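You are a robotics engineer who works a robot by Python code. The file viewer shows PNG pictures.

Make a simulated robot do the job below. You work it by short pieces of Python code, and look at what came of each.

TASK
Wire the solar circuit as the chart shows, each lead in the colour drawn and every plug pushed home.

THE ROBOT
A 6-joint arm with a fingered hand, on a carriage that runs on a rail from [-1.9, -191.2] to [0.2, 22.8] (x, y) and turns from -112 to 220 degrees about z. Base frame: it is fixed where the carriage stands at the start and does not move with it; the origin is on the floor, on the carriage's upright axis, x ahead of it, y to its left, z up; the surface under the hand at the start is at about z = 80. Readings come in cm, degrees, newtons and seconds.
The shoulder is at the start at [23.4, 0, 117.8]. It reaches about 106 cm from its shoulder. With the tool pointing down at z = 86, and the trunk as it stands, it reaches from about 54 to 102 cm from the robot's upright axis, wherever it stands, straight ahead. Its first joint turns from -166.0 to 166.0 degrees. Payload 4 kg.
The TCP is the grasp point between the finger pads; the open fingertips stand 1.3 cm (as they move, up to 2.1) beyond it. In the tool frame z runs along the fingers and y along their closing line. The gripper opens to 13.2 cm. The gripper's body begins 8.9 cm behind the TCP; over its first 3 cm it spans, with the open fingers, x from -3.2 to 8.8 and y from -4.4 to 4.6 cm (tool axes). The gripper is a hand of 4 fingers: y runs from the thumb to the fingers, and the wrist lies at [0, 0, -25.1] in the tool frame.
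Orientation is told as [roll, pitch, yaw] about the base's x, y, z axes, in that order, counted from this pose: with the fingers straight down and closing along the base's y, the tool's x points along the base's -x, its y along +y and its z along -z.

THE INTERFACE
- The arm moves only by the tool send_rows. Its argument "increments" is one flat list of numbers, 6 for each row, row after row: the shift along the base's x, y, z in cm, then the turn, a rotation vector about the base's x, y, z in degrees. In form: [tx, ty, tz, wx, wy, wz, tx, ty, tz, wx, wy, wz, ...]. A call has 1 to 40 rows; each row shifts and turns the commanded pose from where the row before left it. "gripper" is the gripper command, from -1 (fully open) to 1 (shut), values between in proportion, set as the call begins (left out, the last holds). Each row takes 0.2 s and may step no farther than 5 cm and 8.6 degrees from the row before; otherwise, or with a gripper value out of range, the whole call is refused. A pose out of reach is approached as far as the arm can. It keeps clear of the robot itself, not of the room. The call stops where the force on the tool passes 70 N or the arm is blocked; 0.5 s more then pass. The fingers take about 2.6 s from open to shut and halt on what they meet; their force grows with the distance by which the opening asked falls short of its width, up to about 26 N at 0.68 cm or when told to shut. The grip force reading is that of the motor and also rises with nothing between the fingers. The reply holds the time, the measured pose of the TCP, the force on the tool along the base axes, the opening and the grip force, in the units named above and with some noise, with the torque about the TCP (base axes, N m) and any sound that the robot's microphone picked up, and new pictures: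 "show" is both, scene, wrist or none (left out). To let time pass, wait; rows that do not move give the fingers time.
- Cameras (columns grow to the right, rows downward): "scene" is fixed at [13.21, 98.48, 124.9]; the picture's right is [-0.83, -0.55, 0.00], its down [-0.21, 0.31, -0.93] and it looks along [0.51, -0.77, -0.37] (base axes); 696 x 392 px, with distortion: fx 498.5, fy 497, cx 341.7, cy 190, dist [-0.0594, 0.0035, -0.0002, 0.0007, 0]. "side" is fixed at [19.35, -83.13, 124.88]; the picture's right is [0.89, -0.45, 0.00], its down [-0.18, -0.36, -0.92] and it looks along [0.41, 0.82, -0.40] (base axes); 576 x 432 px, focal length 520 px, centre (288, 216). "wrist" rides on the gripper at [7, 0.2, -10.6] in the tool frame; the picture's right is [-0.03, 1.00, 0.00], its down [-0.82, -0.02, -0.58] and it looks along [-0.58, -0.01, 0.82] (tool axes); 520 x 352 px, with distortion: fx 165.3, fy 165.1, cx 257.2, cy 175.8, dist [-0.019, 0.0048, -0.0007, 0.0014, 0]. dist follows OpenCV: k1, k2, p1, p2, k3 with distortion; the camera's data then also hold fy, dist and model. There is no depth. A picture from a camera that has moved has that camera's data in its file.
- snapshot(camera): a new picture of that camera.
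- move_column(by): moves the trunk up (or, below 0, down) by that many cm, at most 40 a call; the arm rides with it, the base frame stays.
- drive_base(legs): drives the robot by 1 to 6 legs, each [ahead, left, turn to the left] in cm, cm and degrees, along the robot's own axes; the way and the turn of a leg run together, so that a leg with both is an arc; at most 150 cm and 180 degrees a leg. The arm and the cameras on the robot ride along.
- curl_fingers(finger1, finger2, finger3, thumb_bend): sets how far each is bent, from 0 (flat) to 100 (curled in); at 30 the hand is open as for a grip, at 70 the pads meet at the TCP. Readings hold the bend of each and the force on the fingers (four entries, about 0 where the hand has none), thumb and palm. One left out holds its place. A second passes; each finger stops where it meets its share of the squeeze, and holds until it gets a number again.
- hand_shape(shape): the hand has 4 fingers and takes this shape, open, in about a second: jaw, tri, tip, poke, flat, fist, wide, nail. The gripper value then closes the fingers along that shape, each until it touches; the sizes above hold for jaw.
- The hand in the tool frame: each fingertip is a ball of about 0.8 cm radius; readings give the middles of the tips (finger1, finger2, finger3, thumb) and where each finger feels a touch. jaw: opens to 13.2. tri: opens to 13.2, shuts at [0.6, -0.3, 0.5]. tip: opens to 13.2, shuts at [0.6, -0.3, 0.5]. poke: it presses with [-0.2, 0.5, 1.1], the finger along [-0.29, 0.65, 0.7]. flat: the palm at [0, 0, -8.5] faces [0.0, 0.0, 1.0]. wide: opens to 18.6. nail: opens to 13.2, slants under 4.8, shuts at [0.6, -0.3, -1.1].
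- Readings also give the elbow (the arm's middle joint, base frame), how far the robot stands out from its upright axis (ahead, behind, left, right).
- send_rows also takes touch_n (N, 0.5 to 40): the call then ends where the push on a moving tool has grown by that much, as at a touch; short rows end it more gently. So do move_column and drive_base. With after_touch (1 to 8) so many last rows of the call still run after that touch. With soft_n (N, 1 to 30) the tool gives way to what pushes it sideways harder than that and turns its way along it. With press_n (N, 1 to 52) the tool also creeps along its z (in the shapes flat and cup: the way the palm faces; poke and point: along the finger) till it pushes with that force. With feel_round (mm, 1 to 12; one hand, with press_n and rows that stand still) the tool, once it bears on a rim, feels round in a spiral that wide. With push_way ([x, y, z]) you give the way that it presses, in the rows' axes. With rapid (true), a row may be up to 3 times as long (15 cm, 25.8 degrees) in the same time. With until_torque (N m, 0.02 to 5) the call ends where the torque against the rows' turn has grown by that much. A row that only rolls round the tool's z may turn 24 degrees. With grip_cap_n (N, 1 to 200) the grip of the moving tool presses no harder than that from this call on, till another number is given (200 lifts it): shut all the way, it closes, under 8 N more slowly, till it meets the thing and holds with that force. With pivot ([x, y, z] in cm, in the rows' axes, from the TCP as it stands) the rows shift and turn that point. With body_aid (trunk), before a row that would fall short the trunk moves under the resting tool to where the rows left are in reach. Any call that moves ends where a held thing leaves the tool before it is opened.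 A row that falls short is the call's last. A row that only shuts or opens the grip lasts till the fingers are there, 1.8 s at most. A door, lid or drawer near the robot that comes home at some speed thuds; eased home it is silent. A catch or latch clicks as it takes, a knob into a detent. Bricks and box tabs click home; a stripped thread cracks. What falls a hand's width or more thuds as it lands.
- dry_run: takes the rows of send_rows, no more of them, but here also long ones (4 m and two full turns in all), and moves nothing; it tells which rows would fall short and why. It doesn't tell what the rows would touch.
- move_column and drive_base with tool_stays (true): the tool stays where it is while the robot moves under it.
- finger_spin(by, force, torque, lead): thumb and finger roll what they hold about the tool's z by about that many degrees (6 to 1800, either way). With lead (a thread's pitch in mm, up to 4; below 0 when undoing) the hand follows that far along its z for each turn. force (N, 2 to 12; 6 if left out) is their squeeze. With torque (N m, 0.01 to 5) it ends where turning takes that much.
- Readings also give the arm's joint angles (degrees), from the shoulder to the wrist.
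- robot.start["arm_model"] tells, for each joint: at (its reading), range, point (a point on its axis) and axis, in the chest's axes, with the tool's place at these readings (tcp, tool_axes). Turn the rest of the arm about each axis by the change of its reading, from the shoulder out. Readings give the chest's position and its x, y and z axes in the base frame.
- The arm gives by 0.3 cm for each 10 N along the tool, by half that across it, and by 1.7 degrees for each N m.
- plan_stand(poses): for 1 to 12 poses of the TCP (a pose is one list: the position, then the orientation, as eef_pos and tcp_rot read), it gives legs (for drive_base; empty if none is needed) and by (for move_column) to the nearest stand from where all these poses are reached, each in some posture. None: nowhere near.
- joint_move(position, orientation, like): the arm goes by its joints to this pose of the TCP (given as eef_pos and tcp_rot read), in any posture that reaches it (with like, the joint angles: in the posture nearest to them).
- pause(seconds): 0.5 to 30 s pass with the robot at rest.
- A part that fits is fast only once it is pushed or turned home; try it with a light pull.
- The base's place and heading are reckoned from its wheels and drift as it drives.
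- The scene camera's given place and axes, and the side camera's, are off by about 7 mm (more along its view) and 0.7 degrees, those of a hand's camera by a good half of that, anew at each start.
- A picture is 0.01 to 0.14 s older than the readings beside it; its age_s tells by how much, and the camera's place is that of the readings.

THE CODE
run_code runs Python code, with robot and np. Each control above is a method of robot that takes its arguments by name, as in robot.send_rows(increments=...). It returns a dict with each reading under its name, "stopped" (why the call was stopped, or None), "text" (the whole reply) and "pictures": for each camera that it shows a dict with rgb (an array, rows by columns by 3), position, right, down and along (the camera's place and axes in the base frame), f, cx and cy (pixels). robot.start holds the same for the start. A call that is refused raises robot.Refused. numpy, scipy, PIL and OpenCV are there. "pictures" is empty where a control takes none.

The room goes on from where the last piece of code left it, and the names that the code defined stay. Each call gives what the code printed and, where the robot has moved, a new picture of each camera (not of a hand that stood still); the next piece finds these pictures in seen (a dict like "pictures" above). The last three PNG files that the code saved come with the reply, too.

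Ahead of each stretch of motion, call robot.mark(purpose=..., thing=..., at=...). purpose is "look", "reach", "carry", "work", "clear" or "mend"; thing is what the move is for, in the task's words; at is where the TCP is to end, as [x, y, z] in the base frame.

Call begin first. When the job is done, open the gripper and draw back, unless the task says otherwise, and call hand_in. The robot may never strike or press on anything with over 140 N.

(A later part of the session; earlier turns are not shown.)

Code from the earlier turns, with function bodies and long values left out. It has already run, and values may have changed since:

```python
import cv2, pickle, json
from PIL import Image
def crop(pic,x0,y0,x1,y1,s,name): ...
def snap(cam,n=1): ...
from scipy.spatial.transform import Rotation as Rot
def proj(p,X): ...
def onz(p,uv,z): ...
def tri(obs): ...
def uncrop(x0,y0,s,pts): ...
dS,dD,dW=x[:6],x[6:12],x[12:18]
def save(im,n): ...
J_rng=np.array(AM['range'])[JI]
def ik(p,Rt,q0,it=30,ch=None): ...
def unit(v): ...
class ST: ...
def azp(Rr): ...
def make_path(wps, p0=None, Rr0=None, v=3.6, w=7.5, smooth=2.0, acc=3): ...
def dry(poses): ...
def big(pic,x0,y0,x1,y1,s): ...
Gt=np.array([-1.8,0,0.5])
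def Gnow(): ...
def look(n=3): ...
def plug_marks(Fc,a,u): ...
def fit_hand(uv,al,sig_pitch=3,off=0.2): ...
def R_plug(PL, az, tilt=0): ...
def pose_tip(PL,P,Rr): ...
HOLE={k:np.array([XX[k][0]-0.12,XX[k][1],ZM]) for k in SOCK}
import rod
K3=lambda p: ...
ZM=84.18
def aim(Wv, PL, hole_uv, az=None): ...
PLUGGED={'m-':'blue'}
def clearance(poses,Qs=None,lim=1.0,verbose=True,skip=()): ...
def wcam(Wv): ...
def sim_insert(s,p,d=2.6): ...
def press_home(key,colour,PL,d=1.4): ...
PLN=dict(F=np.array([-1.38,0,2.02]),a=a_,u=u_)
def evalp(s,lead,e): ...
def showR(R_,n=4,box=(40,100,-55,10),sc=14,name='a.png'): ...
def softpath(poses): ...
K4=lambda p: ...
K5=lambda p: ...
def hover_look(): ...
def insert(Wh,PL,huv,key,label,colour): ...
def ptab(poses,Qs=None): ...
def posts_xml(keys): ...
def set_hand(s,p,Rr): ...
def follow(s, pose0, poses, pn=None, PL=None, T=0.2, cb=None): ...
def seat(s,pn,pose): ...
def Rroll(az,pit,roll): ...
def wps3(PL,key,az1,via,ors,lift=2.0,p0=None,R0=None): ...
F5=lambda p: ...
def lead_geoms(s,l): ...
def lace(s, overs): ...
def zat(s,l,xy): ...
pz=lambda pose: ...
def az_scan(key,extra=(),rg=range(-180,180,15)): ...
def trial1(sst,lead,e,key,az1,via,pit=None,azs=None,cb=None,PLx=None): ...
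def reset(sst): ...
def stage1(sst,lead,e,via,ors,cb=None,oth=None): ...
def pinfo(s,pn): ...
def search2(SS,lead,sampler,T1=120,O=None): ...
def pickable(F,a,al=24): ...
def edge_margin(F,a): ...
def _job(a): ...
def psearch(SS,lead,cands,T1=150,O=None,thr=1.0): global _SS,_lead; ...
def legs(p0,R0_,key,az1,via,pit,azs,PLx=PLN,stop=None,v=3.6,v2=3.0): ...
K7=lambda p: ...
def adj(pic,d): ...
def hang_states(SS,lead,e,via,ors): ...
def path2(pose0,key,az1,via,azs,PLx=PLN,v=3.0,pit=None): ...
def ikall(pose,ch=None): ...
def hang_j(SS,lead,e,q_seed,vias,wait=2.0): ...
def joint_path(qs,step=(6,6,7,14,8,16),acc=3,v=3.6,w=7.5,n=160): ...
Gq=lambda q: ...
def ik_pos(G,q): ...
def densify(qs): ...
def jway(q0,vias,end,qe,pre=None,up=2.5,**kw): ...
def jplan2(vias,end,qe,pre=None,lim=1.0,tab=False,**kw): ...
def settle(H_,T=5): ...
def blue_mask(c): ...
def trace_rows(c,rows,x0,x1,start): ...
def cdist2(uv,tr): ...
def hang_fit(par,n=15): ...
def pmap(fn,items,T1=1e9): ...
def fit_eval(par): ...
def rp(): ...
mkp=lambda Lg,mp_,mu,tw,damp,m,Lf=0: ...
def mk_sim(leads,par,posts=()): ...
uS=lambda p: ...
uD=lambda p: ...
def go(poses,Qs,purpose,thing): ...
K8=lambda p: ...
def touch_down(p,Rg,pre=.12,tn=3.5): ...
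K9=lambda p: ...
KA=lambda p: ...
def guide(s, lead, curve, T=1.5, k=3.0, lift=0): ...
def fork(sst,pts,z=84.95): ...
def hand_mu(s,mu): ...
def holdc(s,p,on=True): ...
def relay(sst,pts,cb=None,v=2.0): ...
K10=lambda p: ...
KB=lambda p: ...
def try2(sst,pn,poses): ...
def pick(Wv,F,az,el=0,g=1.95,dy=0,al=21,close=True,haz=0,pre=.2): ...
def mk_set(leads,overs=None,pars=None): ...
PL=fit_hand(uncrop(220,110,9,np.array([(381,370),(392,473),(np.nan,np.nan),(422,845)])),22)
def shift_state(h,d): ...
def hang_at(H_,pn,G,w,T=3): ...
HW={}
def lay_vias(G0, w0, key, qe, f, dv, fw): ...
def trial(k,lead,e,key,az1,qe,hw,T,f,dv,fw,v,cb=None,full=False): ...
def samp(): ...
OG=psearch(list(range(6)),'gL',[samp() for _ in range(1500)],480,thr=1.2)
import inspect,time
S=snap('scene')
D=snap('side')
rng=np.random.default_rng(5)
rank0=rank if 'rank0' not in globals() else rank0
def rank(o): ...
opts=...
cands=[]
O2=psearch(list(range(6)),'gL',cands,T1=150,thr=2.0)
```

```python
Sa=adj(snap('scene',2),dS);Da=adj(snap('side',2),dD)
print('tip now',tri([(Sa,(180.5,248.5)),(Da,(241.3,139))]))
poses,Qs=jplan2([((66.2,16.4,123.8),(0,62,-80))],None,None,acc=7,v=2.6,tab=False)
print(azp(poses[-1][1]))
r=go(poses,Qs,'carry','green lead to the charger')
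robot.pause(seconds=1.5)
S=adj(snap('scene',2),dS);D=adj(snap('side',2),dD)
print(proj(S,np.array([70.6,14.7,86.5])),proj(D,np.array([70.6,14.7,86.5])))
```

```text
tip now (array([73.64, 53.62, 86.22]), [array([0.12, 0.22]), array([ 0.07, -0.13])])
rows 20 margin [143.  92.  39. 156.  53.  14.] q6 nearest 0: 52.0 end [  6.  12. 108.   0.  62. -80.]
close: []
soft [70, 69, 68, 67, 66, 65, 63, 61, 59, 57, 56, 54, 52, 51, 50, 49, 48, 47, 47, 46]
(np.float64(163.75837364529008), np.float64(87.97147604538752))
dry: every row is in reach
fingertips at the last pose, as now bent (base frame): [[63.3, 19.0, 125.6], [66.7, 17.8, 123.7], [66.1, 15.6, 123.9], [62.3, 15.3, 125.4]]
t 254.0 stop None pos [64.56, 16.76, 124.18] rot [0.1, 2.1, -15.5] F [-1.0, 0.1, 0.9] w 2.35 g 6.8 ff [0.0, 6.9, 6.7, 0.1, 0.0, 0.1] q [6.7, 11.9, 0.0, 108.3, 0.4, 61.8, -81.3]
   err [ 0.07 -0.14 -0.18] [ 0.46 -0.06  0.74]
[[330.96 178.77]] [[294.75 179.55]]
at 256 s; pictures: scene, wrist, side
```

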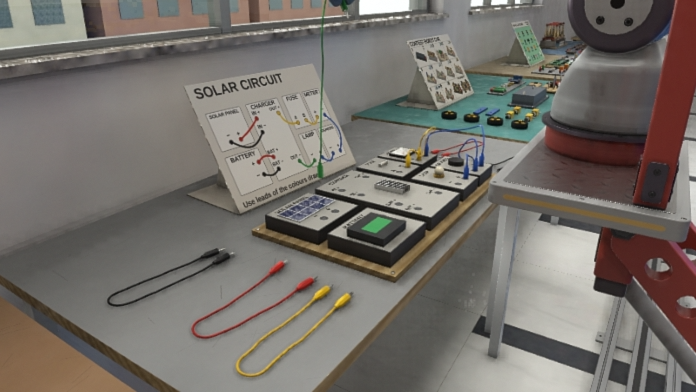

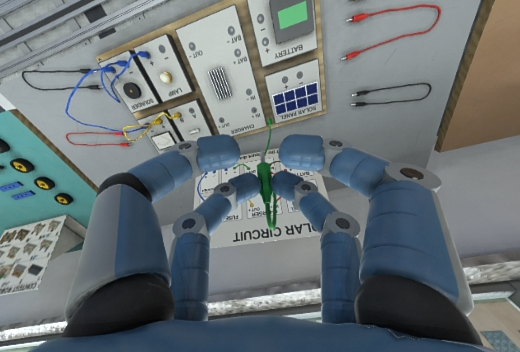

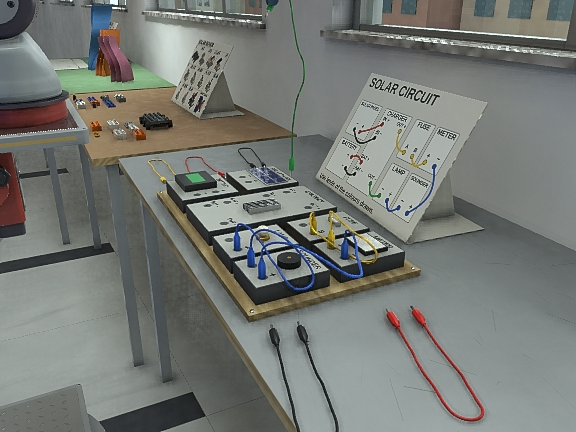

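```python
def green_low(p,box):
    x0,y0,x1,y1=box; im=p['rgb'][y0:y1,x0:x1].astype(float)
    m=(im[...,1]-np.maximum(im[...,0],im[...,2]))>25
    ys,xs=np.nonzero(m); k=ys>=ys.max()-9
    return np.array([xs[k].mean()+x0,ys[k].mean()+y0])
ims=[]
for i in range(6):
    s_=adj(snap('scene'),dS); d_=adj(snap('side'),dD)
    a=green_low(s_,(312,160,350,190)); b=green_low(d_,(275,140,310,185))
    print(a,b,tri([(s_,a),(d_,b)]))
    robot.pause(seconds=0.5)
save(np.hstack([big(s_,300,140,360,210,8),big(d_,265,140,325,210,8)]),'a.png')
```

```text
[319.96 172.12] [291.18 165.12] (array([71.28, 17.8 , 88.87]), [array([-0.01, -0.02]), array([-0.01,  0.02])])
[319.96 172.12] [291.23 165.1 ] (array([71.29, 17.79, 88.87]), [array([-0.02, -0.04]), array([-0.02,  0.04])])
[319.96 172.12] [291.23 165.1 ] (array([71.29, 17.79, 88.87]), [array([-0.02, -0.04]), array([-0.02,  0.04])])
[319.94 172.22] [291.23 165.1 ] (array([71.29, 17.8 , 88.86]), [array([-0.04, -0.08]), array([-0.04,  0.07])])
[319.9  172.06] [291.23 165.1 ] (array([71.29, 17.8 , 88.88]), [array([-0.  , -0.01]), array([-0.  ,  0.01])])
[319.9  172.06] [291.23 165.1 ] (array([71.29, 17.8 , 88.88]), [array([-0.  , -0.01]), array([-0.  ,  0.01])])
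at 259 s; pictures: scene, wrist, side, a.png
```

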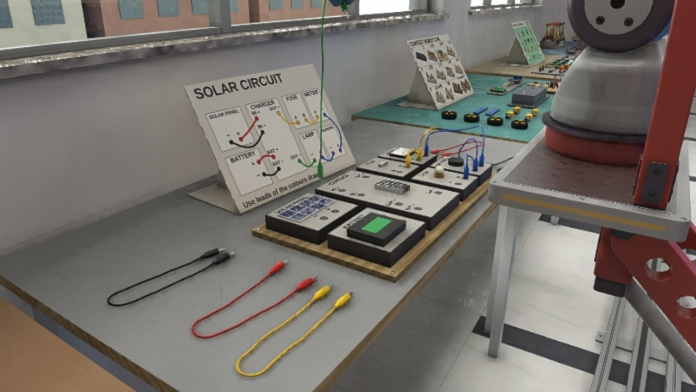

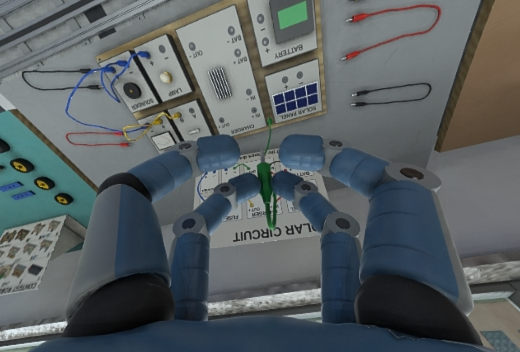

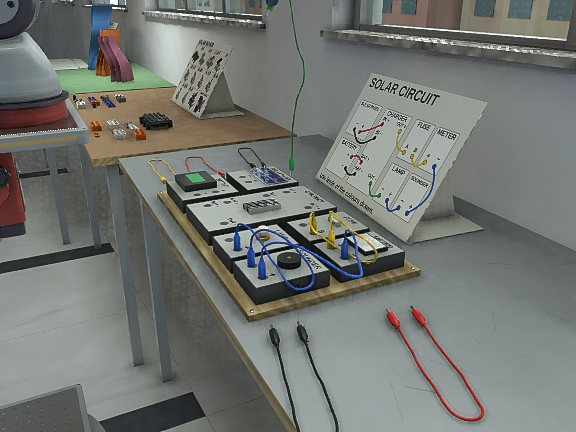

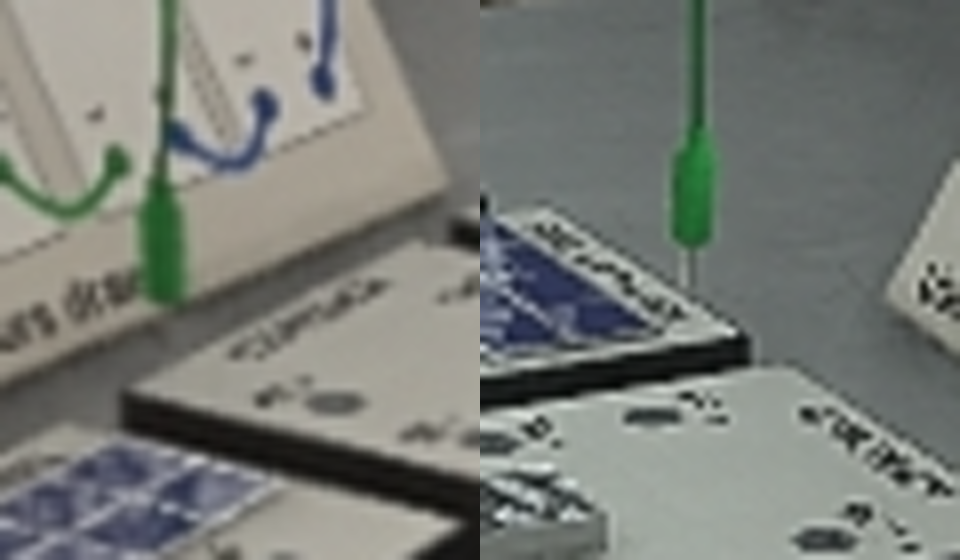

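```python
Wv=look(); crop(Wv,225,135,305,225,12,'a.png')
Hn=[]
for h in HW['c']:
    s=reset(h[:2]); ps=make_path([(ST.cp,ST.cR)],p0=h[2][0],Rr0=h[2][1],v=1,w=3); follow(s,h[2],ps,'gL0',PL=PL); Hn.append((s,s.state(),ps[-1],ST.q.copy()))
Hn=settle(Hn,3)
for h in Hn: print(reset(h[:2]).curve('gL')[-1])
im=big(S,290,0,370,200,4); im2=big(D,250,0,330,200,4)
for h in Hn[:6]:
    C=reset(h[:2]).curve('gL')
    for I,p_,x0 in ((im,S,290),(im2,D,250)):
        for u in proj(p_,C): cv2.circle(I,(int((u[0]-x0+.5)*4),int((u[1]+.5)*4)),2,(255,0,0),-1)
save(np.hstack([im,im2]),'b.png')
```

```text
[71.4  14.93 85.92]
[72.   14.9  86.95]
[71.73 14.96 86.15]
[72.04 15.06 86.31]
[71.23 14.97 85.89]
[71.71 14.94 86.2 ]
at 259 s; pictures: a.png, b.png
```

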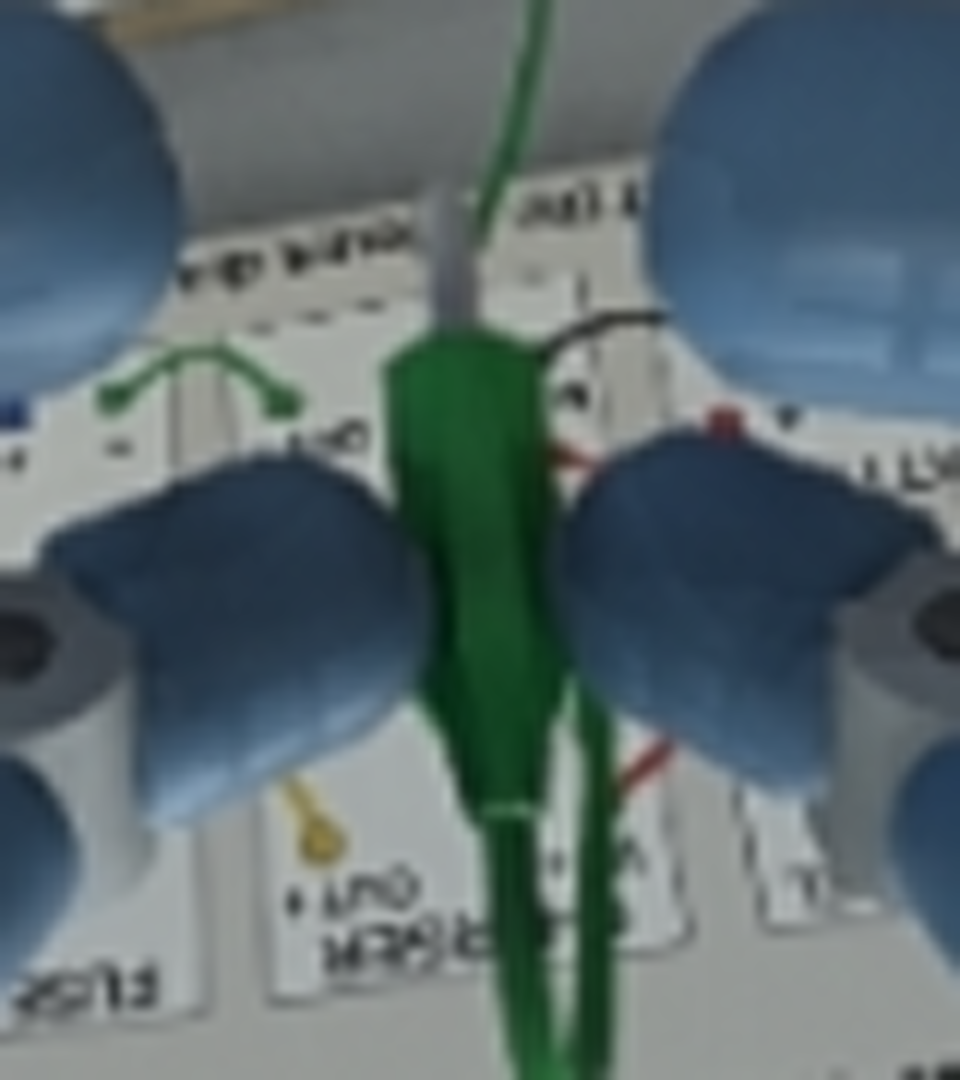

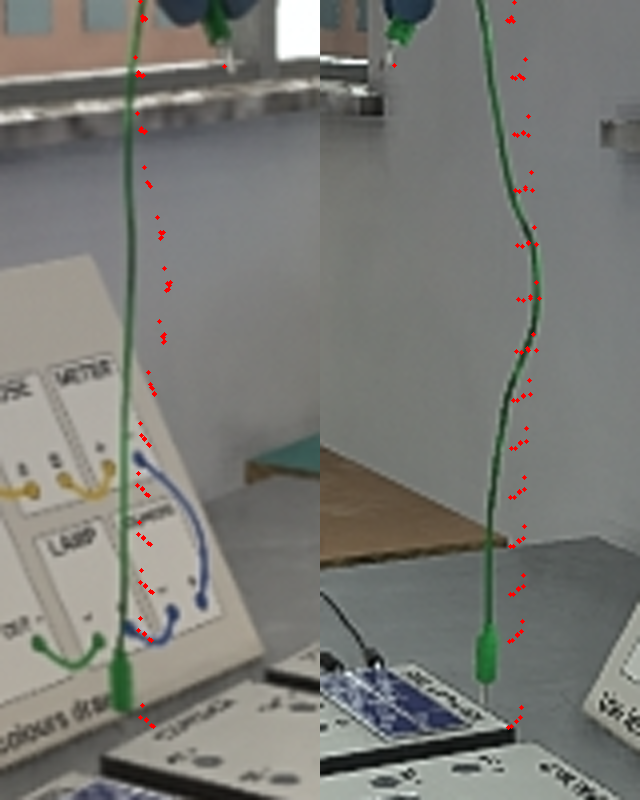

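```python
def trace_g(p,rows,x,w=7):
    im=p['rgb'].astype(float); out=[]
    for y in rows:
        xs=np.arange(int(x)-w,int(x)+w+1); v=np.clip(im[y,xs,1]-(im[y,xs,0]+im[y,xs,2])/2-np.median(im[y,xs,1]-(im[y,xs,0]+im[y,xs,2])/2)-4,0,None)
        if v.sum()>0: x=(xs*v).sum()/v.sum(); out.append((x,y))
    return np.array(out)
tS=trace_g(S,range(2,176,3),324,4); tD=trace_g(D,range(2,168,3),290.5,4)
# 3D curve: match by height
Cr=[]
for u in tD:
    best=min((tri([(S,a),(D,u)]) for a in tS if abs(a[1]-u[1])<22),key=lambda t:np.abs(t[1]).sum()); Cr.append(best[0])
Cr=np.array(Cr); print(Cr[::4])
def twist(s,pn,ang,T=1.5,tilt=(0,0,0)):
    ip=s.m.body('m'+pn).mocapid[0]; F,a=s.plug(pn); R0=Rot.from_quat(s.d.mocap_quat[ip][[1,2,3,0]]); n=int(T/.02)
    for k in range(1,n+1):
        s.d.mocap_quat[ip]=(Rot.from_rotvec(np.radians(np.array(tilt))*k/n)*Rot.from_rotvec(a*np.radians(ang)*k/n)*R0).as_quat()[[3,0,1,2]]; s.wait(.02)
def cerr(C,Cr):
    i=np.argmax(C[:,2]); c=C[i:][::-1]; return np.c_[np.interp(Cr[:,2],c[:,2],c[:,0])-Cr[:,0],np.interp(Cr[:,2],c[:,2],c[:,1])-Cr[:,1]]
for ang in (-180,-135,-90,-45,0,45,90,135,180):
    s=reset(Hn[0][:2]); twist(s,'gL0',ang); h=settle([(s,s.state(),Hn[0][2],Hn[0][3])],3)[0]; C=reset(h[:2]).curve('gL'); e=cerr(C,Cr); print(ang,np.sqrt((e**2).mean()).round(2),C[-1],C[8])
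```

```text
[[ 70.21  16.5  122.98]
 [ 70.61  16.6  120.79]
 [ 70.98  16.51 118.55]
 [ 71.29  16.17 116.26]
 [ 71.7   15.64 113.93]
 [ 72.3   14.71 111.54]
 [ 72.47  14.64 109.12]
 [ 72.24  15.28 106.7 ]
 [ 71.69  16.17 104.27]
 [ 71.51  16.79 101.46]
 [ 71.3   17.11  98.92]
 [ 71.19  17.5   96.01]
 [ 71.24  17.58  93.34]
 [ 71.96  18.81  90.19]]
-180 1.43 [71.37 14.83 85.92] [ 71.84  16.42 109.37]
-135 1.1 [71.83 16.26 86.39] [ 70.17  16.41 109.83]
-90 3.38 [68.51 20.69 86.99] [ 69.75  19.59 110.43]
-45 1.16 [71.19 18.34 86.24] [ 71.36  16.68 109.68]
0 1.55 [71.4  14.93 85.92] [ 70.96  13.33 109.37]
45 3.76 [69.5  12.11 86.34] [ 68.57  10.73 109.79]
90 5.61 [65.86 11.58 87.13] [ 64.2   11.51 110.57]
135 2.49 [70.56 13.32 86.03] [ 71.96  12.43 109.48]
180 1.44 [71.37 14.82 85.92] [ 71.84  16.42 109.37]
at 259 s; pictures: none, as the robot has not moved
```

```python
HT=[]
tipR=np.array([71.2,17.75,86.1])
for k,ang in zip([0,1,2,3,4,5,0,2,4],[-38,-38,-38,-30,-45,-38,-125,0,-130]):
    s=reset(Hn[k][:2]); twist(s,'gL0',ang); h=settle([(s,s.state(),Hn[k][2],Hn[k][3])],3)[0]; C=reset(h[:2]).curve('gL'); print(k,ang,np.sqrt((cerr(C,Cr)**2).mean()).round(2),C[-1],C[8])
    HT.append((h,tipR-C[-1]))
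q_now=ik(ST.cp,ST.cR,ST.q,ch=ST.chest)[0]; G_now=ST.cp+ST.cR@Gt
def lay_path(key,az1,qe,T,f,dv,fw,v,PLx=None,acc=5):
    PLx=PLx or PL
    end=pose_tip(PLx,HOLE[key]+[0,0,1.0],R_plug(PLx,az1)); G0=G_now+np.array(T)-tipR
    return jway(q_now,[(G0,q_now[3:])]+lay_vias(G0,q_now[3:],key,qe,f,dv,fw),end,qe,v=v,acc=acc)
def trial(k,lead,e,key,cb=None,full=False,**c):
    h,d=HT[k]; h=shift_state(h,d); s=reset(h[:2]); pn=lead+str(e)
    poses,Qs=lay_path(key,**c); n=len(poses)
    # the offset between model and real hang is faded out on the way
    ps=[(p+d*(1-min(1,max(0,(i-5)/(n-9)))),R_) for i,(p,R_) in enumerate(poses)]
    follow(s,h[2],ps,pn,cb=cb); s.wait(.4)
    set_hand(s,[0,0,200],np.eye(3)); sim_insert(s,pn)
    PLUGGED[key]='x'; o=evalp(s,lead,e); del PLUGGED[key]; o['n']=n; return o
cands=[]
for o in O2[:8]:
    c=dict(o[1]); c.pop('hw'); c['T']=c['T'][:2]+[85.0]; cands.append(c)
for i in range(300):
    az1,qe=opts[rng.choice([0,1,3])]
    cands.append(dict(e=0,key='out-',az1=az1,qe=qe,T=[round(rng.uniform(70.2,71.2),1),round(rng.uniform(13.,14.6),1),round(rng.uniform(84,85.2),1)],f=[.3,.7],
      dv=(rng.normal(0,1.8,(2,3))+[[1.5,0,1],[1.5,2,0]]).round(1).tolist(),fw=[round(rng.uniform(.2,.5),1),round(rng.uniform(.6,.9),1)],v=round(rng.uniform(2,2.6),1)))
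O3=psearch(list(range(9)),'gL',cands,T1=140,thr=1.5)
showR(O3,n=4,box=(40,85,-20,40),sc=14)
```

```text
0 -38 0.86 [71.37 17.82 86.14] [ 71.44  16.17 109.59]
1 -38 0.85 [72.01 17.94 87.2 ] [ 71.95  15.85 110.56]
2 -38 0.82 [71.68 18.02 86.38] [ 71.74  15.93 109.75]
3 -30 0.59 [72.11 17.65 86.43] [ 72.17  14.93 109.67]
4 -45 1.19 [71.01 18.21 86.21] [ 71.2   16.82 109.7 ]
5 -38 0.86 [71.66 18.   86.44] [ 71.69  16.03 109.83]
0 -125 1.13 [71.78 16.08 86.26] [ 70.12  16.24 109.71]
2 0 1.6 [71.73 14.96 86.15] [ 71.18  12.95 109.52]
4 -130 3.6 [67.94 20.46 88.58] [ 69.14  19.74 112.07]
50 tried; all good 21
0 2.82 {'e': 0, 'key': 'out-', 'az1': 90, 'qe': [12.0, 48, 141, 57, -24, -67], 'T': [70.5, 14.1, 84.6], 'f': [0.3, 0.7], 'dv': [[2.8, 0.8, 0.4], [0.5, 0.8, -1.7]], 'fw': [0.2, 0.9], 'v': 2.5} 22
     F [70.13 12.67 84.63] az 47 el -0 clr (1.2, 'box9') soft 9.5 apex [58.57 -5.09 84.37]
     F [71.09 11.04 84.64] az 42 el -0 clr (0.9, 'box9') soft 9.3 apex [58.2  -5.64 84.67]
     F [70.27 12.78 84.64] az 50 el 0 clr (1.07, 'box9') soft 9.3 apex [58.73 -5.07 84.03]
     F [69.95 12.   84.65] az 48 el -0 clr (0.77, 'box9') soft 8.7 apex [58.6  -5.82 83.93]
     F [70.57 12.75 84.65] az 46 el -0 clr (1.28, 'box9') soft 9.9 apex [58.3  -3.95 85.92]
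     F [70.2  12.07 84.65] az 46 el -0 clr (0.91, 'box9') soft 9.1 apex [58.36 -5.48 84.42]
     F [69.71 13.14 84.65] az 51 el 0 clr (1.19, 'box9') soft 9.3 apex [57.91 -4.69 84.63]
     F [70.   12.79 84.63] az 47 el 0 clr (1.26, 'box9') soft 9.6 apex [59.43 -5.09 84.96]
     F [71.29 14.23 84.65] az 55 el 0 clr (1.53, 'box9') soft 9.1 apex [58.09 -2.81 84.45]
1 2.78 {'e': 0, 'key': 'out-', 'az1': 90, 'qe': [12.0, 48, 141, 57, -24, -67], 'T': [70.9, 13.9, 84.0], 'f': [0.3, 0.7], 'dv': [[1.2, 0.6, -2.1], [1.7, 0.6, -1.4]], 'fw': [0.5, 0.6], 'v': 2.1} 25
     F [70.48 12.42 84.63] az 46 el -0 clr (1.16, 'box9') soft 9.6 apex [58.56 -5.09 84.33]
     F [71.51 11.16 84.61] az 41 el 0 clr (1.16, 'box9') soft 9.7 apex [58.29 -5.3  84.51]
     F [70.57 12.9  84.65] az 51 el 0 clr (1.13, 'box9') soft 9.5 apex [58.74 -4.86 84.23]
     F [70.47 12.05 84.65] az 48 el -0 clr (0.85, 'box9') soft 9.0 apex [58.62 -5.49 83.84]
     F [70.75 12.68 84.62] az 46 el 0 clr (1.23, 'box9') soft 9.8 apex [58.57 -4.58 84.49]
     F [70.69 11.93 84.64] az 45 el 0 clr (0.99, 'box9') soft 9.4 apex [58.47 -5.35 84.42]
     F [69.62 13.57 84.65] az 54 el -0 clr (1.23, 'box9') soft 9.4 apex [57.94 -4.42 84.6 ]
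     F [70.22 13.07 84.65] az 50 el 0 clr (1.25, 'box9') soft 9.5 apex [59.63 -4.99 85.06]
     F [71.43 14.04 84.63] az 55 el -0 clr (1.53, 'box9') soft 8.9 apex [58.96 -3.55 85.39]
2 2.77 {'e': 0, 'key': 'out-', 'az1': 75, 'qe': [12.0, 48, 137, 78, -21, -75], 'T': [70.8, 13.4, 84.1], 'f': [0.3, 0.7], 'dv': [[-0.9, -0.2, 4.3], [2.2, 3.2, 0.6]], 'fw': [0.3, 0.9], 'v': 2.4} 25
     F [69.29 12.59 84.65] az 48 el 0 clr (1.08, 'box9') soft 9.0 apex [58.36 -5.39 84.72]
     F [70.12 10.89 84.63] az 44 el -0 clr (0.62, 'box9') soft 8.5 apex [58.04 -6.28 85.09]
     F [69.68 12.7  84.64] az 38 el -2 clr (1.9, 'box9') soft 11.8 apex [58.84 -4.51 84.15]
     F [68.83 12.39 84.64] az 52 el 0 clr (0.74, 'box9') soft 8.2 apex [58.69 -6.05 84.41]
     F [69.97 12.6  84.64] az 38 el -0 clr (1.6, 'box9') soft 11.5 apex [58.21 -3.76 85.62]
     F [69.55 11.86 84.65] az 46 el 0 clr (0.8, 'box9') soft 8.7 apex [58.22 -5.85 84.84]
     F [69.14 13.13 84.65] az 54 el -0 clr (0.99, 'box9') soft 8.8 apex [57.9  -5.03 84.69]
     F [69.42 12.76 84.65] az 41 el -2 clr (1.77, 'box9') soft 11.2 apex [59.25 -4.66 84.44]
     F [69.33 12.57 84.65] az 53 el 0 clr (0.77, 'box9') soft 8.5 apex [57.57 -5.31 84.89]
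3 2.70 {'e': 0, 'key': 'out-', 'az1': 75, 'qe': [12.0, 48, 137, 78, -21, -75], 'T': [70.5, 14.5, 84.1], 'f': [0.3, 0.7], 'dv': [[-2.0, 1.6, 3.4], [-1.5, 0.9, 1.9]], 'fw': [0.4, 0.9], 'v': 2.4} 24
     F [68.28 14.48 84.64] az 56 el -0 clr (1.4, 'box9') soft 9.5 apex [59.69 -4.68 85.6 ]
     F [68.95 11.64 84.61] az 49 el -0 clr (0.5, 'box9') soft 8.0 apex [58.04 -6.33 85.17]
     F [68.98 14.08 84.65] az 45 el -2 clr (1.78, 'box9') soft 11.2 apex [59.53 -4.13 84.53]
     F [67.26 12.27 84.64] az 56 el -0 clr (0.43, 'box9') soft 7.2 apex [58.39 -6.81 84.59]
     F [69.34 13.96 84.65] az 40 el -0 clr (1.21, 'box9') soft 12.1 apex [58.83 -3.03 85.6 ]
     F [68.44 13.57 84.65] az 54 el 0 clr (1.24, 'box9') soft 8.9 apex [59.14 -5.3  85.21]
     F [68.48 14.7  84.64] az 61 el -0 clr (1.27, 'box9') soft 8.7 apex [58.21 -4.14 84.42]
     F [69.05 14.08 84.65] az 39 el -2 clr (1.65, 'box9') soft 12.9 apex [59.9  -3.51 84.82]
     F [68.66 13.87 84.65] az 53 el -0 clr (1.34, 'box9') soft 9.3 apex [58.16 -4.7  84.46]
at 259 s; pictures: a.png
```

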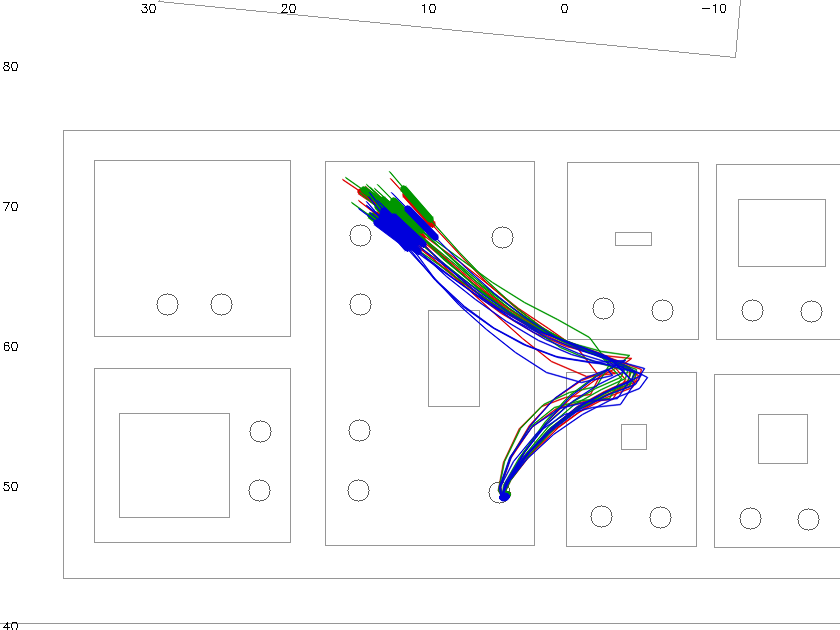

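```python
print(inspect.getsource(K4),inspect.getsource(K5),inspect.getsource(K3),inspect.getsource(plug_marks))
PL2=fit_hand(K4([(450,180),(462,332),(np.nan,np.nan),(510,810)]),25)
c=dict(O3[0][1]); c.pop('e')
poses,Qs=lay_path(**c); poses[-1]=pose_tip(PL,HOLE['out-']+[0,0,1.0],R_plug(PL,c['az1']))
print(np.minimum(Qs-J_rng[:,0],J_rng[:,1]-Qs).min(0).round(0)); clearance(poses,Qs,1.5); softpath(poses); ptab(poses,Qs); r=dry(poses)
```

```text
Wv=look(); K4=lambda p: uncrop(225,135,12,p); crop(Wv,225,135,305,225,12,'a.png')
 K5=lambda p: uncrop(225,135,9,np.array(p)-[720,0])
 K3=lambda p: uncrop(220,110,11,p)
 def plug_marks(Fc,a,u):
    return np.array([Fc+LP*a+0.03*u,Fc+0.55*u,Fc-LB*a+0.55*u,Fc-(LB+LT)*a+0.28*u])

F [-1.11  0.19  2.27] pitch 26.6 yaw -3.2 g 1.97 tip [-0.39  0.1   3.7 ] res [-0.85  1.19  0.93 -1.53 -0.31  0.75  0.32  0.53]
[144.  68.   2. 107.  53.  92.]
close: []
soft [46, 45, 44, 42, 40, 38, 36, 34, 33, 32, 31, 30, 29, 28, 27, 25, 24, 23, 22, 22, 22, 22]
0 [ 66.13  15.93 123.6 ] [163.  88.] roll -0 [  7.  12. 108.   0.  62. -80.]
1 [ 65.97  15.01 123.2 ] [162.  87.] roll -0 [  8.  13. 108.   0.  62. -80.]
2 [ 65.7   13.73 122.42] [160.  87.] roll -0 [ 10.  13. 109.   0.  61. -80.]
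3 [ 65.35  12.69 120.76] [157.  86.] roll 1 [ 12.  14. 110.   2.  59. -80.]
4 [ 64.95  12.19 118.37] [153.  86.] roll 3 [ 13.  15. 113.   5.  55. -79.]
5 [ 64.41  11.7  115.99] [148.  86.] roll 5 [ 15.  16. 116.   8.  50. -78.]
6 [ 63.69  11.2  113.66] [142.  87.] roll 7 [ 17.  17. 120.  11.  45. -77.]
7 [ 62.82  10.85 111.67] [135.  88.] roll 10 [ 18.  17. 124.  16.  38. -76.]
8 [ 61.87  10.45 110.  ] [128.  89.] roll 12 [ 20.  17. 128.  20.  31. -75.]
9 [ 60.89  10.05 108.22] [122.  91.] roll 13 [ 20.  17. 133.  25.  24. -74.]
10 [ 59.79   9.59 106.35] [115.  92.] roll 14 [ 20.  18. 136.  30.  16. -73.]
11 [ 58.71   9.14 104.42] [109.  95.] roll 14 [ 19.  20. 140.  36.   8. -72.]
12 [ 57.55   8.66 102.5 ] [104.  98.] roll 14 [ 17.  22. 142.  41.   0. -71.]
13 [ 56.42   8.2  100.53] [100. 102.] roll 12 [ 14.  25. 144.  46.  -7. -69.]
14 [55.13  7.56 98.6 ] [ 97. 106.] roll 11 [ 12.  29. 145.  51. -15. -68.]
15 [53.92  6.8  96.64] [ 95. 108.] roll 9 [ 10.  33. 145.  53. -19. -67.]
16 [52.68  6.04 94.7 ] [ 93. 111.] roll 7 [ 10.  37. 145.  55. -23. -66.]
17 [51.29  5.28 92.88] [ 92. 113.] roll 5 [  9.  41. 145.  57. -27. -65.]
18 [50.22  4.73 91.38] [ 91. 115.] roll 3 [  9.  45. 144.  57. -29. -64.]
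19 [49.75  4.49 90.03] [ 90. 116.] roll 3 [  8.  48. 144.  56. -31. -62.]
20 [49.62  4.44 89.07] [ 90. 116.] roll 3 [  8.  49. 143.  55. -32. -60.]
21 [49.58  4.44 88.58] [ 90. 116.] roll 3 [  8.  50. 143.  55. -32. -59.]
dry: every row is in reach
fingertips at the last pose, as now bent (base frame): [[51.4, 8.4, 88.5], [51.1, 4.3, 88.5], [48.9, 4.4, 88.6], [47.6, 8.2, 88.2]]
at 259 s; pictures: scene, wrist, side
```

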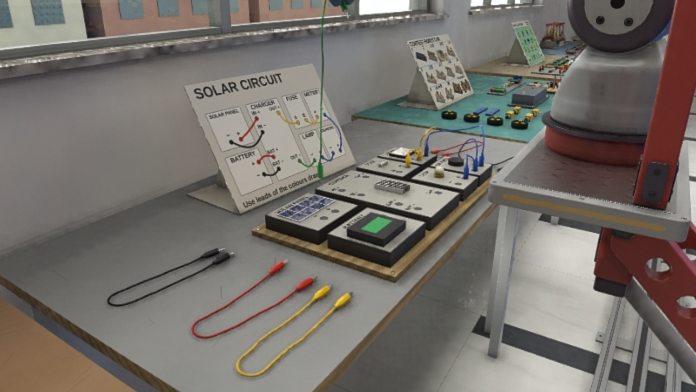

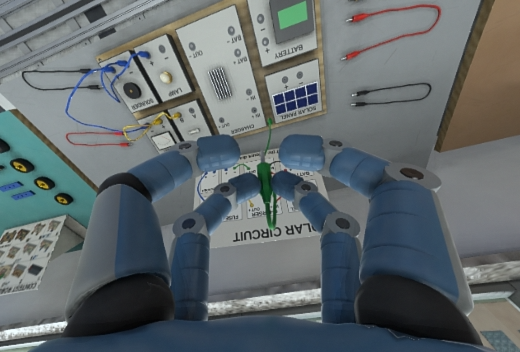

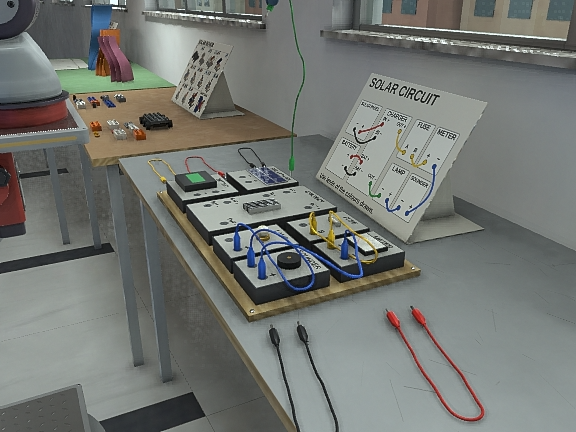

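```python
r=go(poses,Qs,'carry','green plug to OUT-')
Wh=hover_look()
save(np.hstack([big(ST.S,300,140,480,230,5),big(ST.D,200,150,330,240,5)]),'b.png')
```

```text
dry: every row is in reach
fingertips at the last pose, as now bent (base frame): [[51.4, 8.4, 88.5], [51.1, 4.3, 88.5], [48.9, 4.4, 88.6], [47.6, 8.2, 88.2]]
t 263.5 stop None pos [49.58, 6.2, 88.07] rot [2.9, -26.3, -90.6] F [-0.3, 1.1, 0.4] w 2.35 g 6.4 ff [0.0, 6.5, 6.4, 0.1, 0.0, 0.1] q [8.8, 50.4, 0.0, 143.2, 53.4, -32.5, -59.0]
   err [-0.01 -0.07 -0.16] [0.13 0.11 0.69]
at 264 s; pictures: scene, wrist, side, a.png, b.png
```

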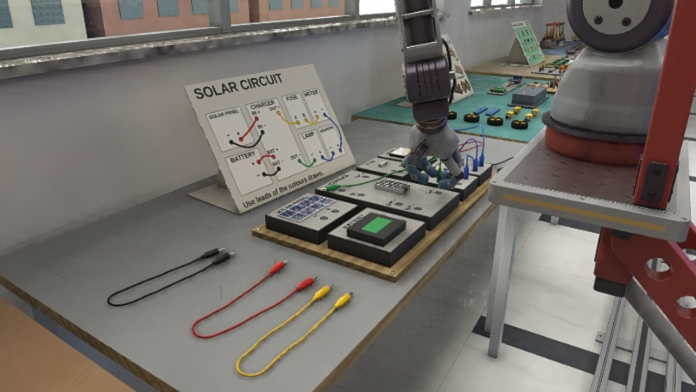

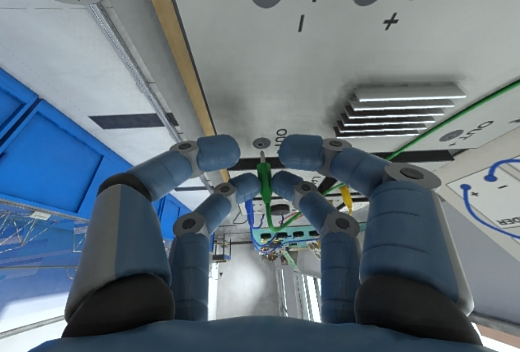

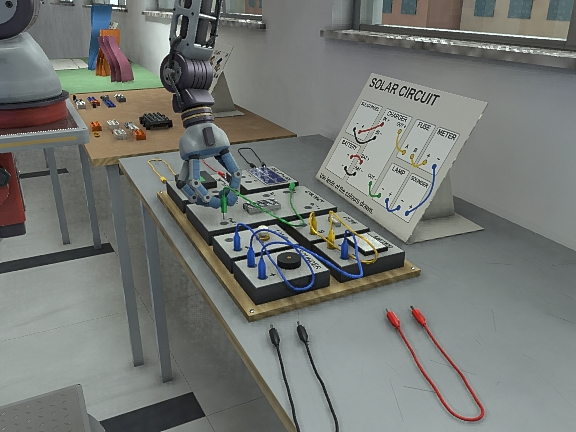

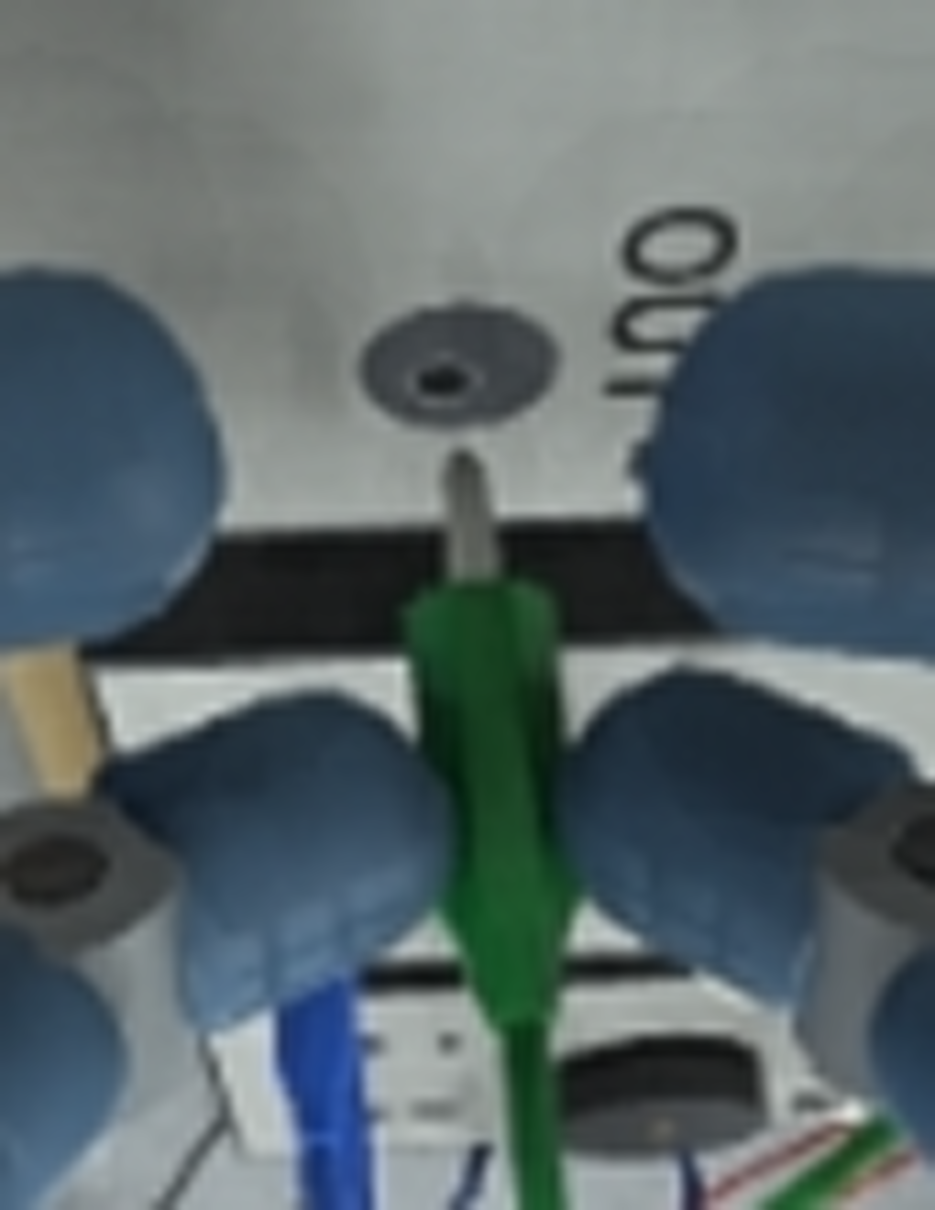

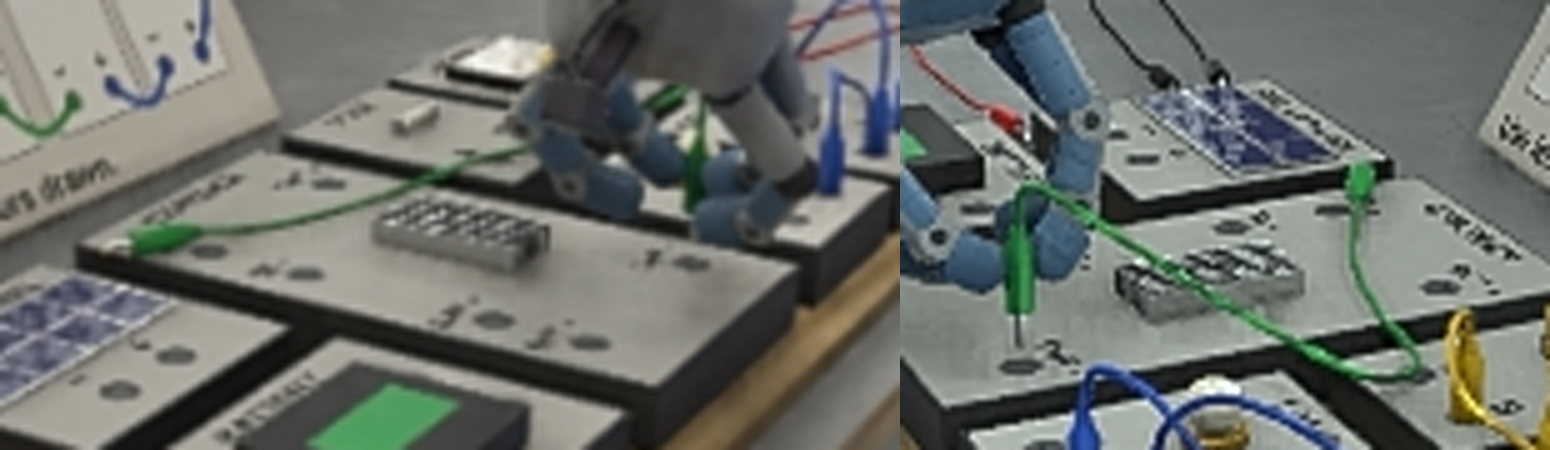

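```python
Sx,Dx=ST.S,ST.D
a1=uncrop(300,140,5,[(133,242),(207,231)]); a2=uncrop(200,150,5,[(463,175),(455,207)])
Ff=tri([(Sx,a1[0]),(Dx,a2[0])]); Bf=tri([(Sx,a1[1]),(Dx,a2[1])]); print(Ff,Bf)
print(onz(Sx,a1,84.7),onz(Dx,a2,84.7))
a=unit(np.r_[(Ff[0]-Bf[0])[:2],0]); print(pickable(np.r_[Ff[0][:2],84.7],a),edge_margin(np.r_[Ff[0][:2],84.7],a))
PL=fit_hand(K3([(462,448),(480,582),(np.nan,np.nan),(526,1022)]),26)
print([ (n,b) for n,b in enumerate(rod.BOXES)][:16])
print(aim(Wh,PL,K3([(455,368)]))[0], onz(wcam(Wh),K3([(455,368),(440,380)]),ZM),onz(wcam(Wh),K3([(440,380)]),ZM-.3), HOLE['out-'])
```

```text
(array([70.8 , 16.27, 84.8 ]), [array([0.06, 0.1 ]), array([ 0.06, -0.09])]) (array([68.89, 13.25, 84.64]), [array([0.22, 0.36]), array([ 0.23, -0.36])])
[[70.98 16.04 84.7 ]
 [68.96 13.23 84.7 ]] [[70.88 16.46 84.7 ]
 [68.66 12.92 84.7 ]]
(np.float64(57.68711304815103), np.float64(0.0), (1.51, 'box9'), array([57.67, -4.48, 96.98])) 1.7338914607546627
F [-1.13  0.18  2.24] pitch 26.1 yaw -3.9 g 1.93 tip [-0.43  0.08  3.68] res [-0.07  0.61  0.05 -0.87 -0.01  0.46  0.22  0.02]
[(0, ((np.float64(43.660000000000004), np.float64(75.66)), (np.float64(-22.46), np.float64(35.440000000000005)), (80, 81.15))), (1, ((np.float64(60.96), np.float64(73.55999999999999)), (np.float64(19.24), np.float64(33.24)), (81, 84.1))), (2, ((np.float64(46.26), np.float64(58.660000000000004)), (np.float64(19.24), np.float64(33.24)), (81, 84.1))), (3, ((np.float64(46.06), np.float64(73.46)), (np.float64(1.84), np.float64(16.74)), (81, 84.1))), (4, ((np.float64(60.76), np.float64(73.36)), (np.float64(-9.86), np.float64(-0.56)), (81, 84.1))), (5, ((np.float64(60.76), np.float64(73.25999999999999)), (np.float64(-20.46), np.float64(-11.16)), (81, 84.1))), (6, ((np.float64(45.96), np.float64(58.36)), (np.float64(-9.76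), np.float64(-0.45999999999999996)), (81, 84.1))), (7, ((np.float64(45.86), np.float64(58.26)), (np.float64(-20.360000000000003), np.float64(-11.06)), (81, 84.1))), (8, ((np.float64(48.06), np.float64(55.46)), (np.float64(23.639999999999997), np.float64(31.439999999999998)), (84, 85.6))), (9, ((55.95, 62.8), (5.75, 9.4), (84, 85.2))), (10, ((np.float64(65.96), np.float64(70.75999999999999)), (np.float64(-18.96), np.float64(-12.76)), (84, 85.0))), (11, ((np.float64(52.86), np.float64(54.660000000000004)), (np.float64(-6.16), np.float64(-4.359999999999999)), (84, 86.6))), (12, ((np.float64(51.86), np.float64(55.36)), (np.float64(-17.66), np.float64(-14.16)), (84, 85.4))), (13, ((np.float64(67.46), np.float64(68.36)), (np.float64(-6.56), np.float64(-3.96)), (84, 85))), (14, ((np.float64(40.46), np.float64(107.96)), (np.float64(-129.76), np.float64(71.24)), (77.5, 80)))]
hole [49.84  4.26 84.26] tip [49.84  4.25 85.13] d [-0.    0.01 -0.87] axis [-0.02 -0.   -1.  ] zoff -0.11
[49.82  4.25 84.26] [[49.82  4.26 84.18]
 [49.7   4.11 84.18]] [[49.71  3.74 83.88]] [49.84  4.31 84.18]
at 264 s; pictures: none, as the robot has not moved
```

```python
ok=insert(Wh,PL,K3([(458,366)]),'out-','OUT-','green'); print(ok)
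```

```text
hole [49.86  4.29 84.26] tip [49.84  4.25 85.13] d [ 0.02  0.03 -0.87] axis [-0.02 -0.   -1.  ] zoff -0.11
t 265.4 stop None pos [49.63, 6.19, 86.71] rot [4.0, -26.3, -91.1] F [-0.6, 0.9, 3.0] w 2.35 g 7.7 ff [0.1, 7.1, 7.8, 0.0, 0.0, 0.0] q [9.1, 52.9, 0.0, 142.8, 49.2, -34.3, -54.4]
   err [ 0.08 -0.1  -0.1 ] [-0.18  0.33  0.68]
depth 0.64
t 266.4 stop None pos [49.47, 6.29, 86.14] rot [4.2, -26.5, -91.3] F [-1.4, 0.7, 7.4] w 2.35 g 8.2 ff [0.0, 7.4, 9.7, 0.0, 0.1, 0.0] q [8.9, 54.0, 0.0, 142.5, 48.7, -34.9, -53.4]
   err [-0.08  0.    0.08] [-0.38  0.16  0.57]
   mean [-2.36, 0.21, 7.35] tip [49.77  4.26 83.06] [None, [-1.83, 1.02, 0.44], [-1.87, -0.18, 0.27], None] [[-1.75, 1.47, 0.49], [-1.81, -0.66, 0.27]] [] []
depth 1.21 [0.0, 7.4, 9.7, 0.0, 0.1, 0.0]
False
at 266 s; pictures: scene, wrist, side, a.png
```

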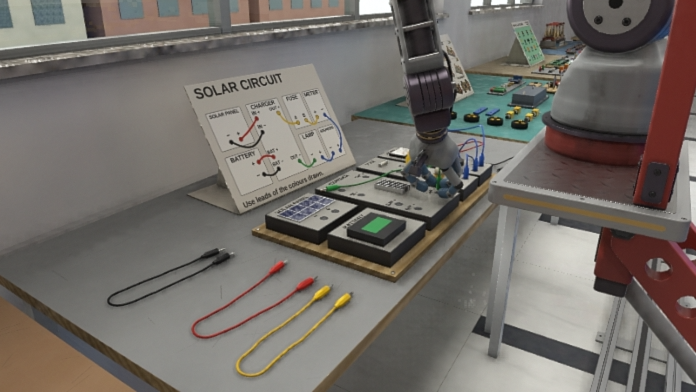

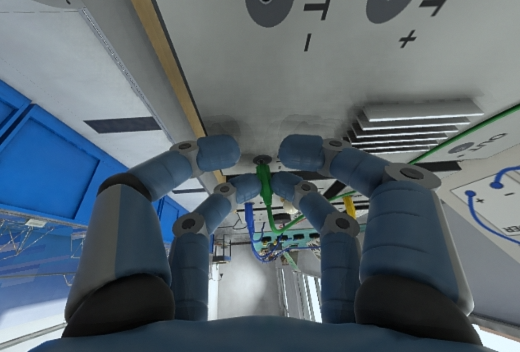

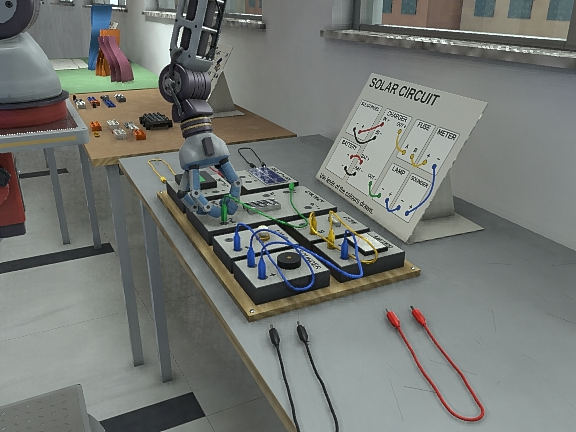

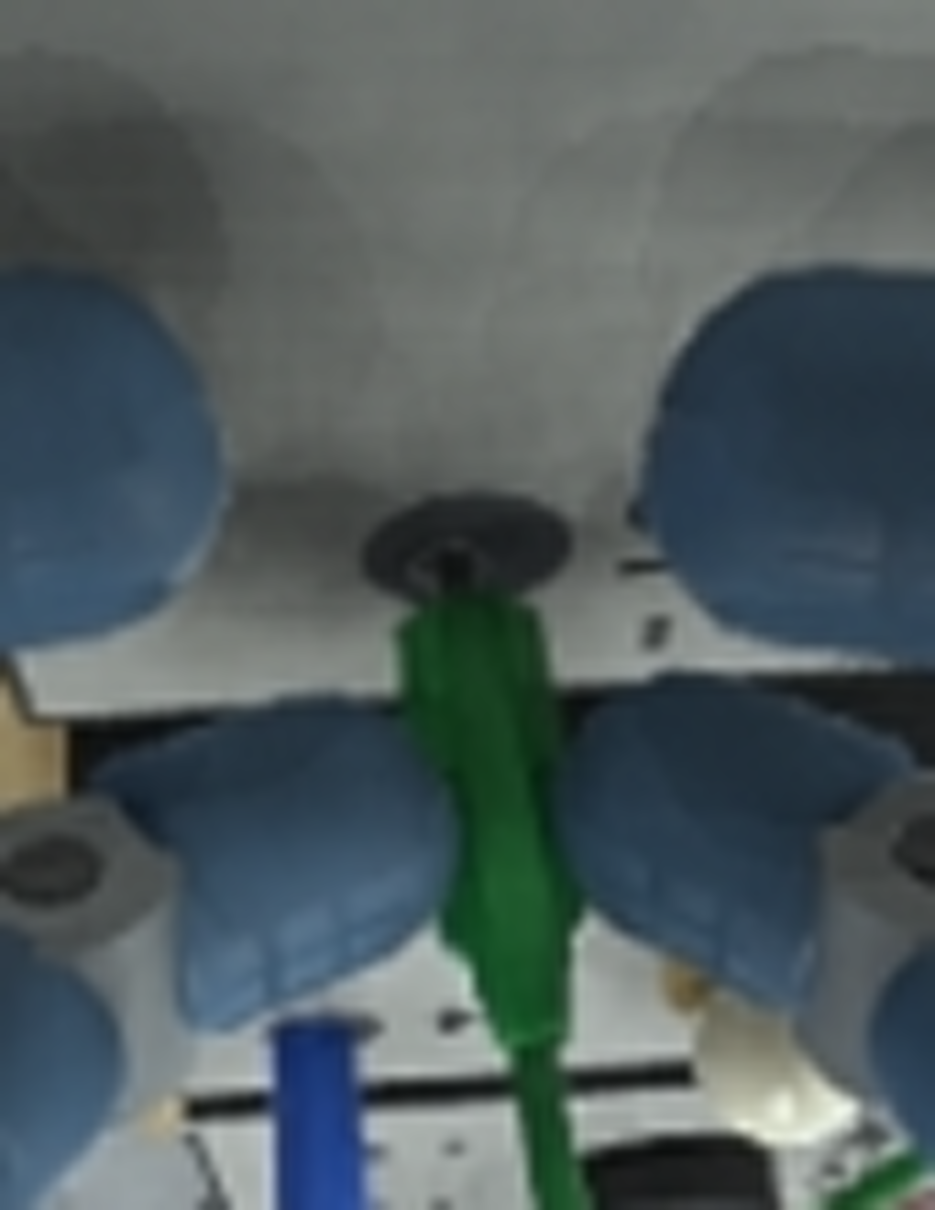

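```python
PLs=dict(PL); PLs['tip']=PL['tip']+ST.cR.T@np.array([-0.15,0,0])
heard,r=press_home('OUT-','green',PLs); print('HEARD',heard)
```

```text
curl 64.5 bend [70.0, 64.0, 64.0, 52.0] ff [0.0, 0.0, 0.1, 0.0, 0.0, 0.0] F [-0.24, -0.01, 1.97] [[1.79, 1.7, -1.34], [-1.76, 1.89, 0.53], [-1.84, -1.78, 0.49], [1.87, -2.0, -1.12]] None None
t 268.6 stop None pos [49.82, 6.22, 87.55] rot [0.1, -21.7, -89.3] F [0.3, 0.8, 0.1] w 2.32 g 0.0 ff [0.1, 0.0, 0.0, 0.0, 0.0, 0.0] q [11.9, 49.6, 0.0, 141.2, 55.0, -26.3, -65.3]
   err [ 0.13  0.1  -0.15] [ 0.3  -0.09  0.75]
curl 71 bend [70.0, 69.0, 69.0, 97.0] ff [0.0, 7.5, 7.4, 0.0, 0.0, 0.1] F [0.11, -0.04, 0.43] [[1.79, 1.7, -1.34], [-1.86, 1.0, 0.58], [-1.84, -0.91, 0.59], [1.87, -2.0, -1.12]] [None, [-1.75, 0.5, 0.73], [-1.82, -0.46, 0.68], None] None
   HEARD snap
t 271.2 stop None pos [49.78, 6.01, 86.67] rot [0.2, -22.5, -89.5] F [-1.3, 1.2, 13.8] w 2.31 g 13.0 ff [0.1, 11.6, 13.5, 0.0, 0.0, 0.1] q [11.6, 51.4, 0.0, 140.6, 53.8, -27.5, -63.5]
   err [ 0.09 -0.11  0.37] [-0.5  -0.19  0.59]
   mean [-1.33, 1.81, 14.37] tip [49.88  4.2  83.44] [None, [-1.82, 0.47, 0.51], [-1.79, -0.51, 0.59], None] [[-1.79, 1.03, 0.52], [-1.79, -1.0, 0.52]] ['heard'] []
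HEARD ['snap']
at 271 s; pictures: scene, wrist, side, a.png
```

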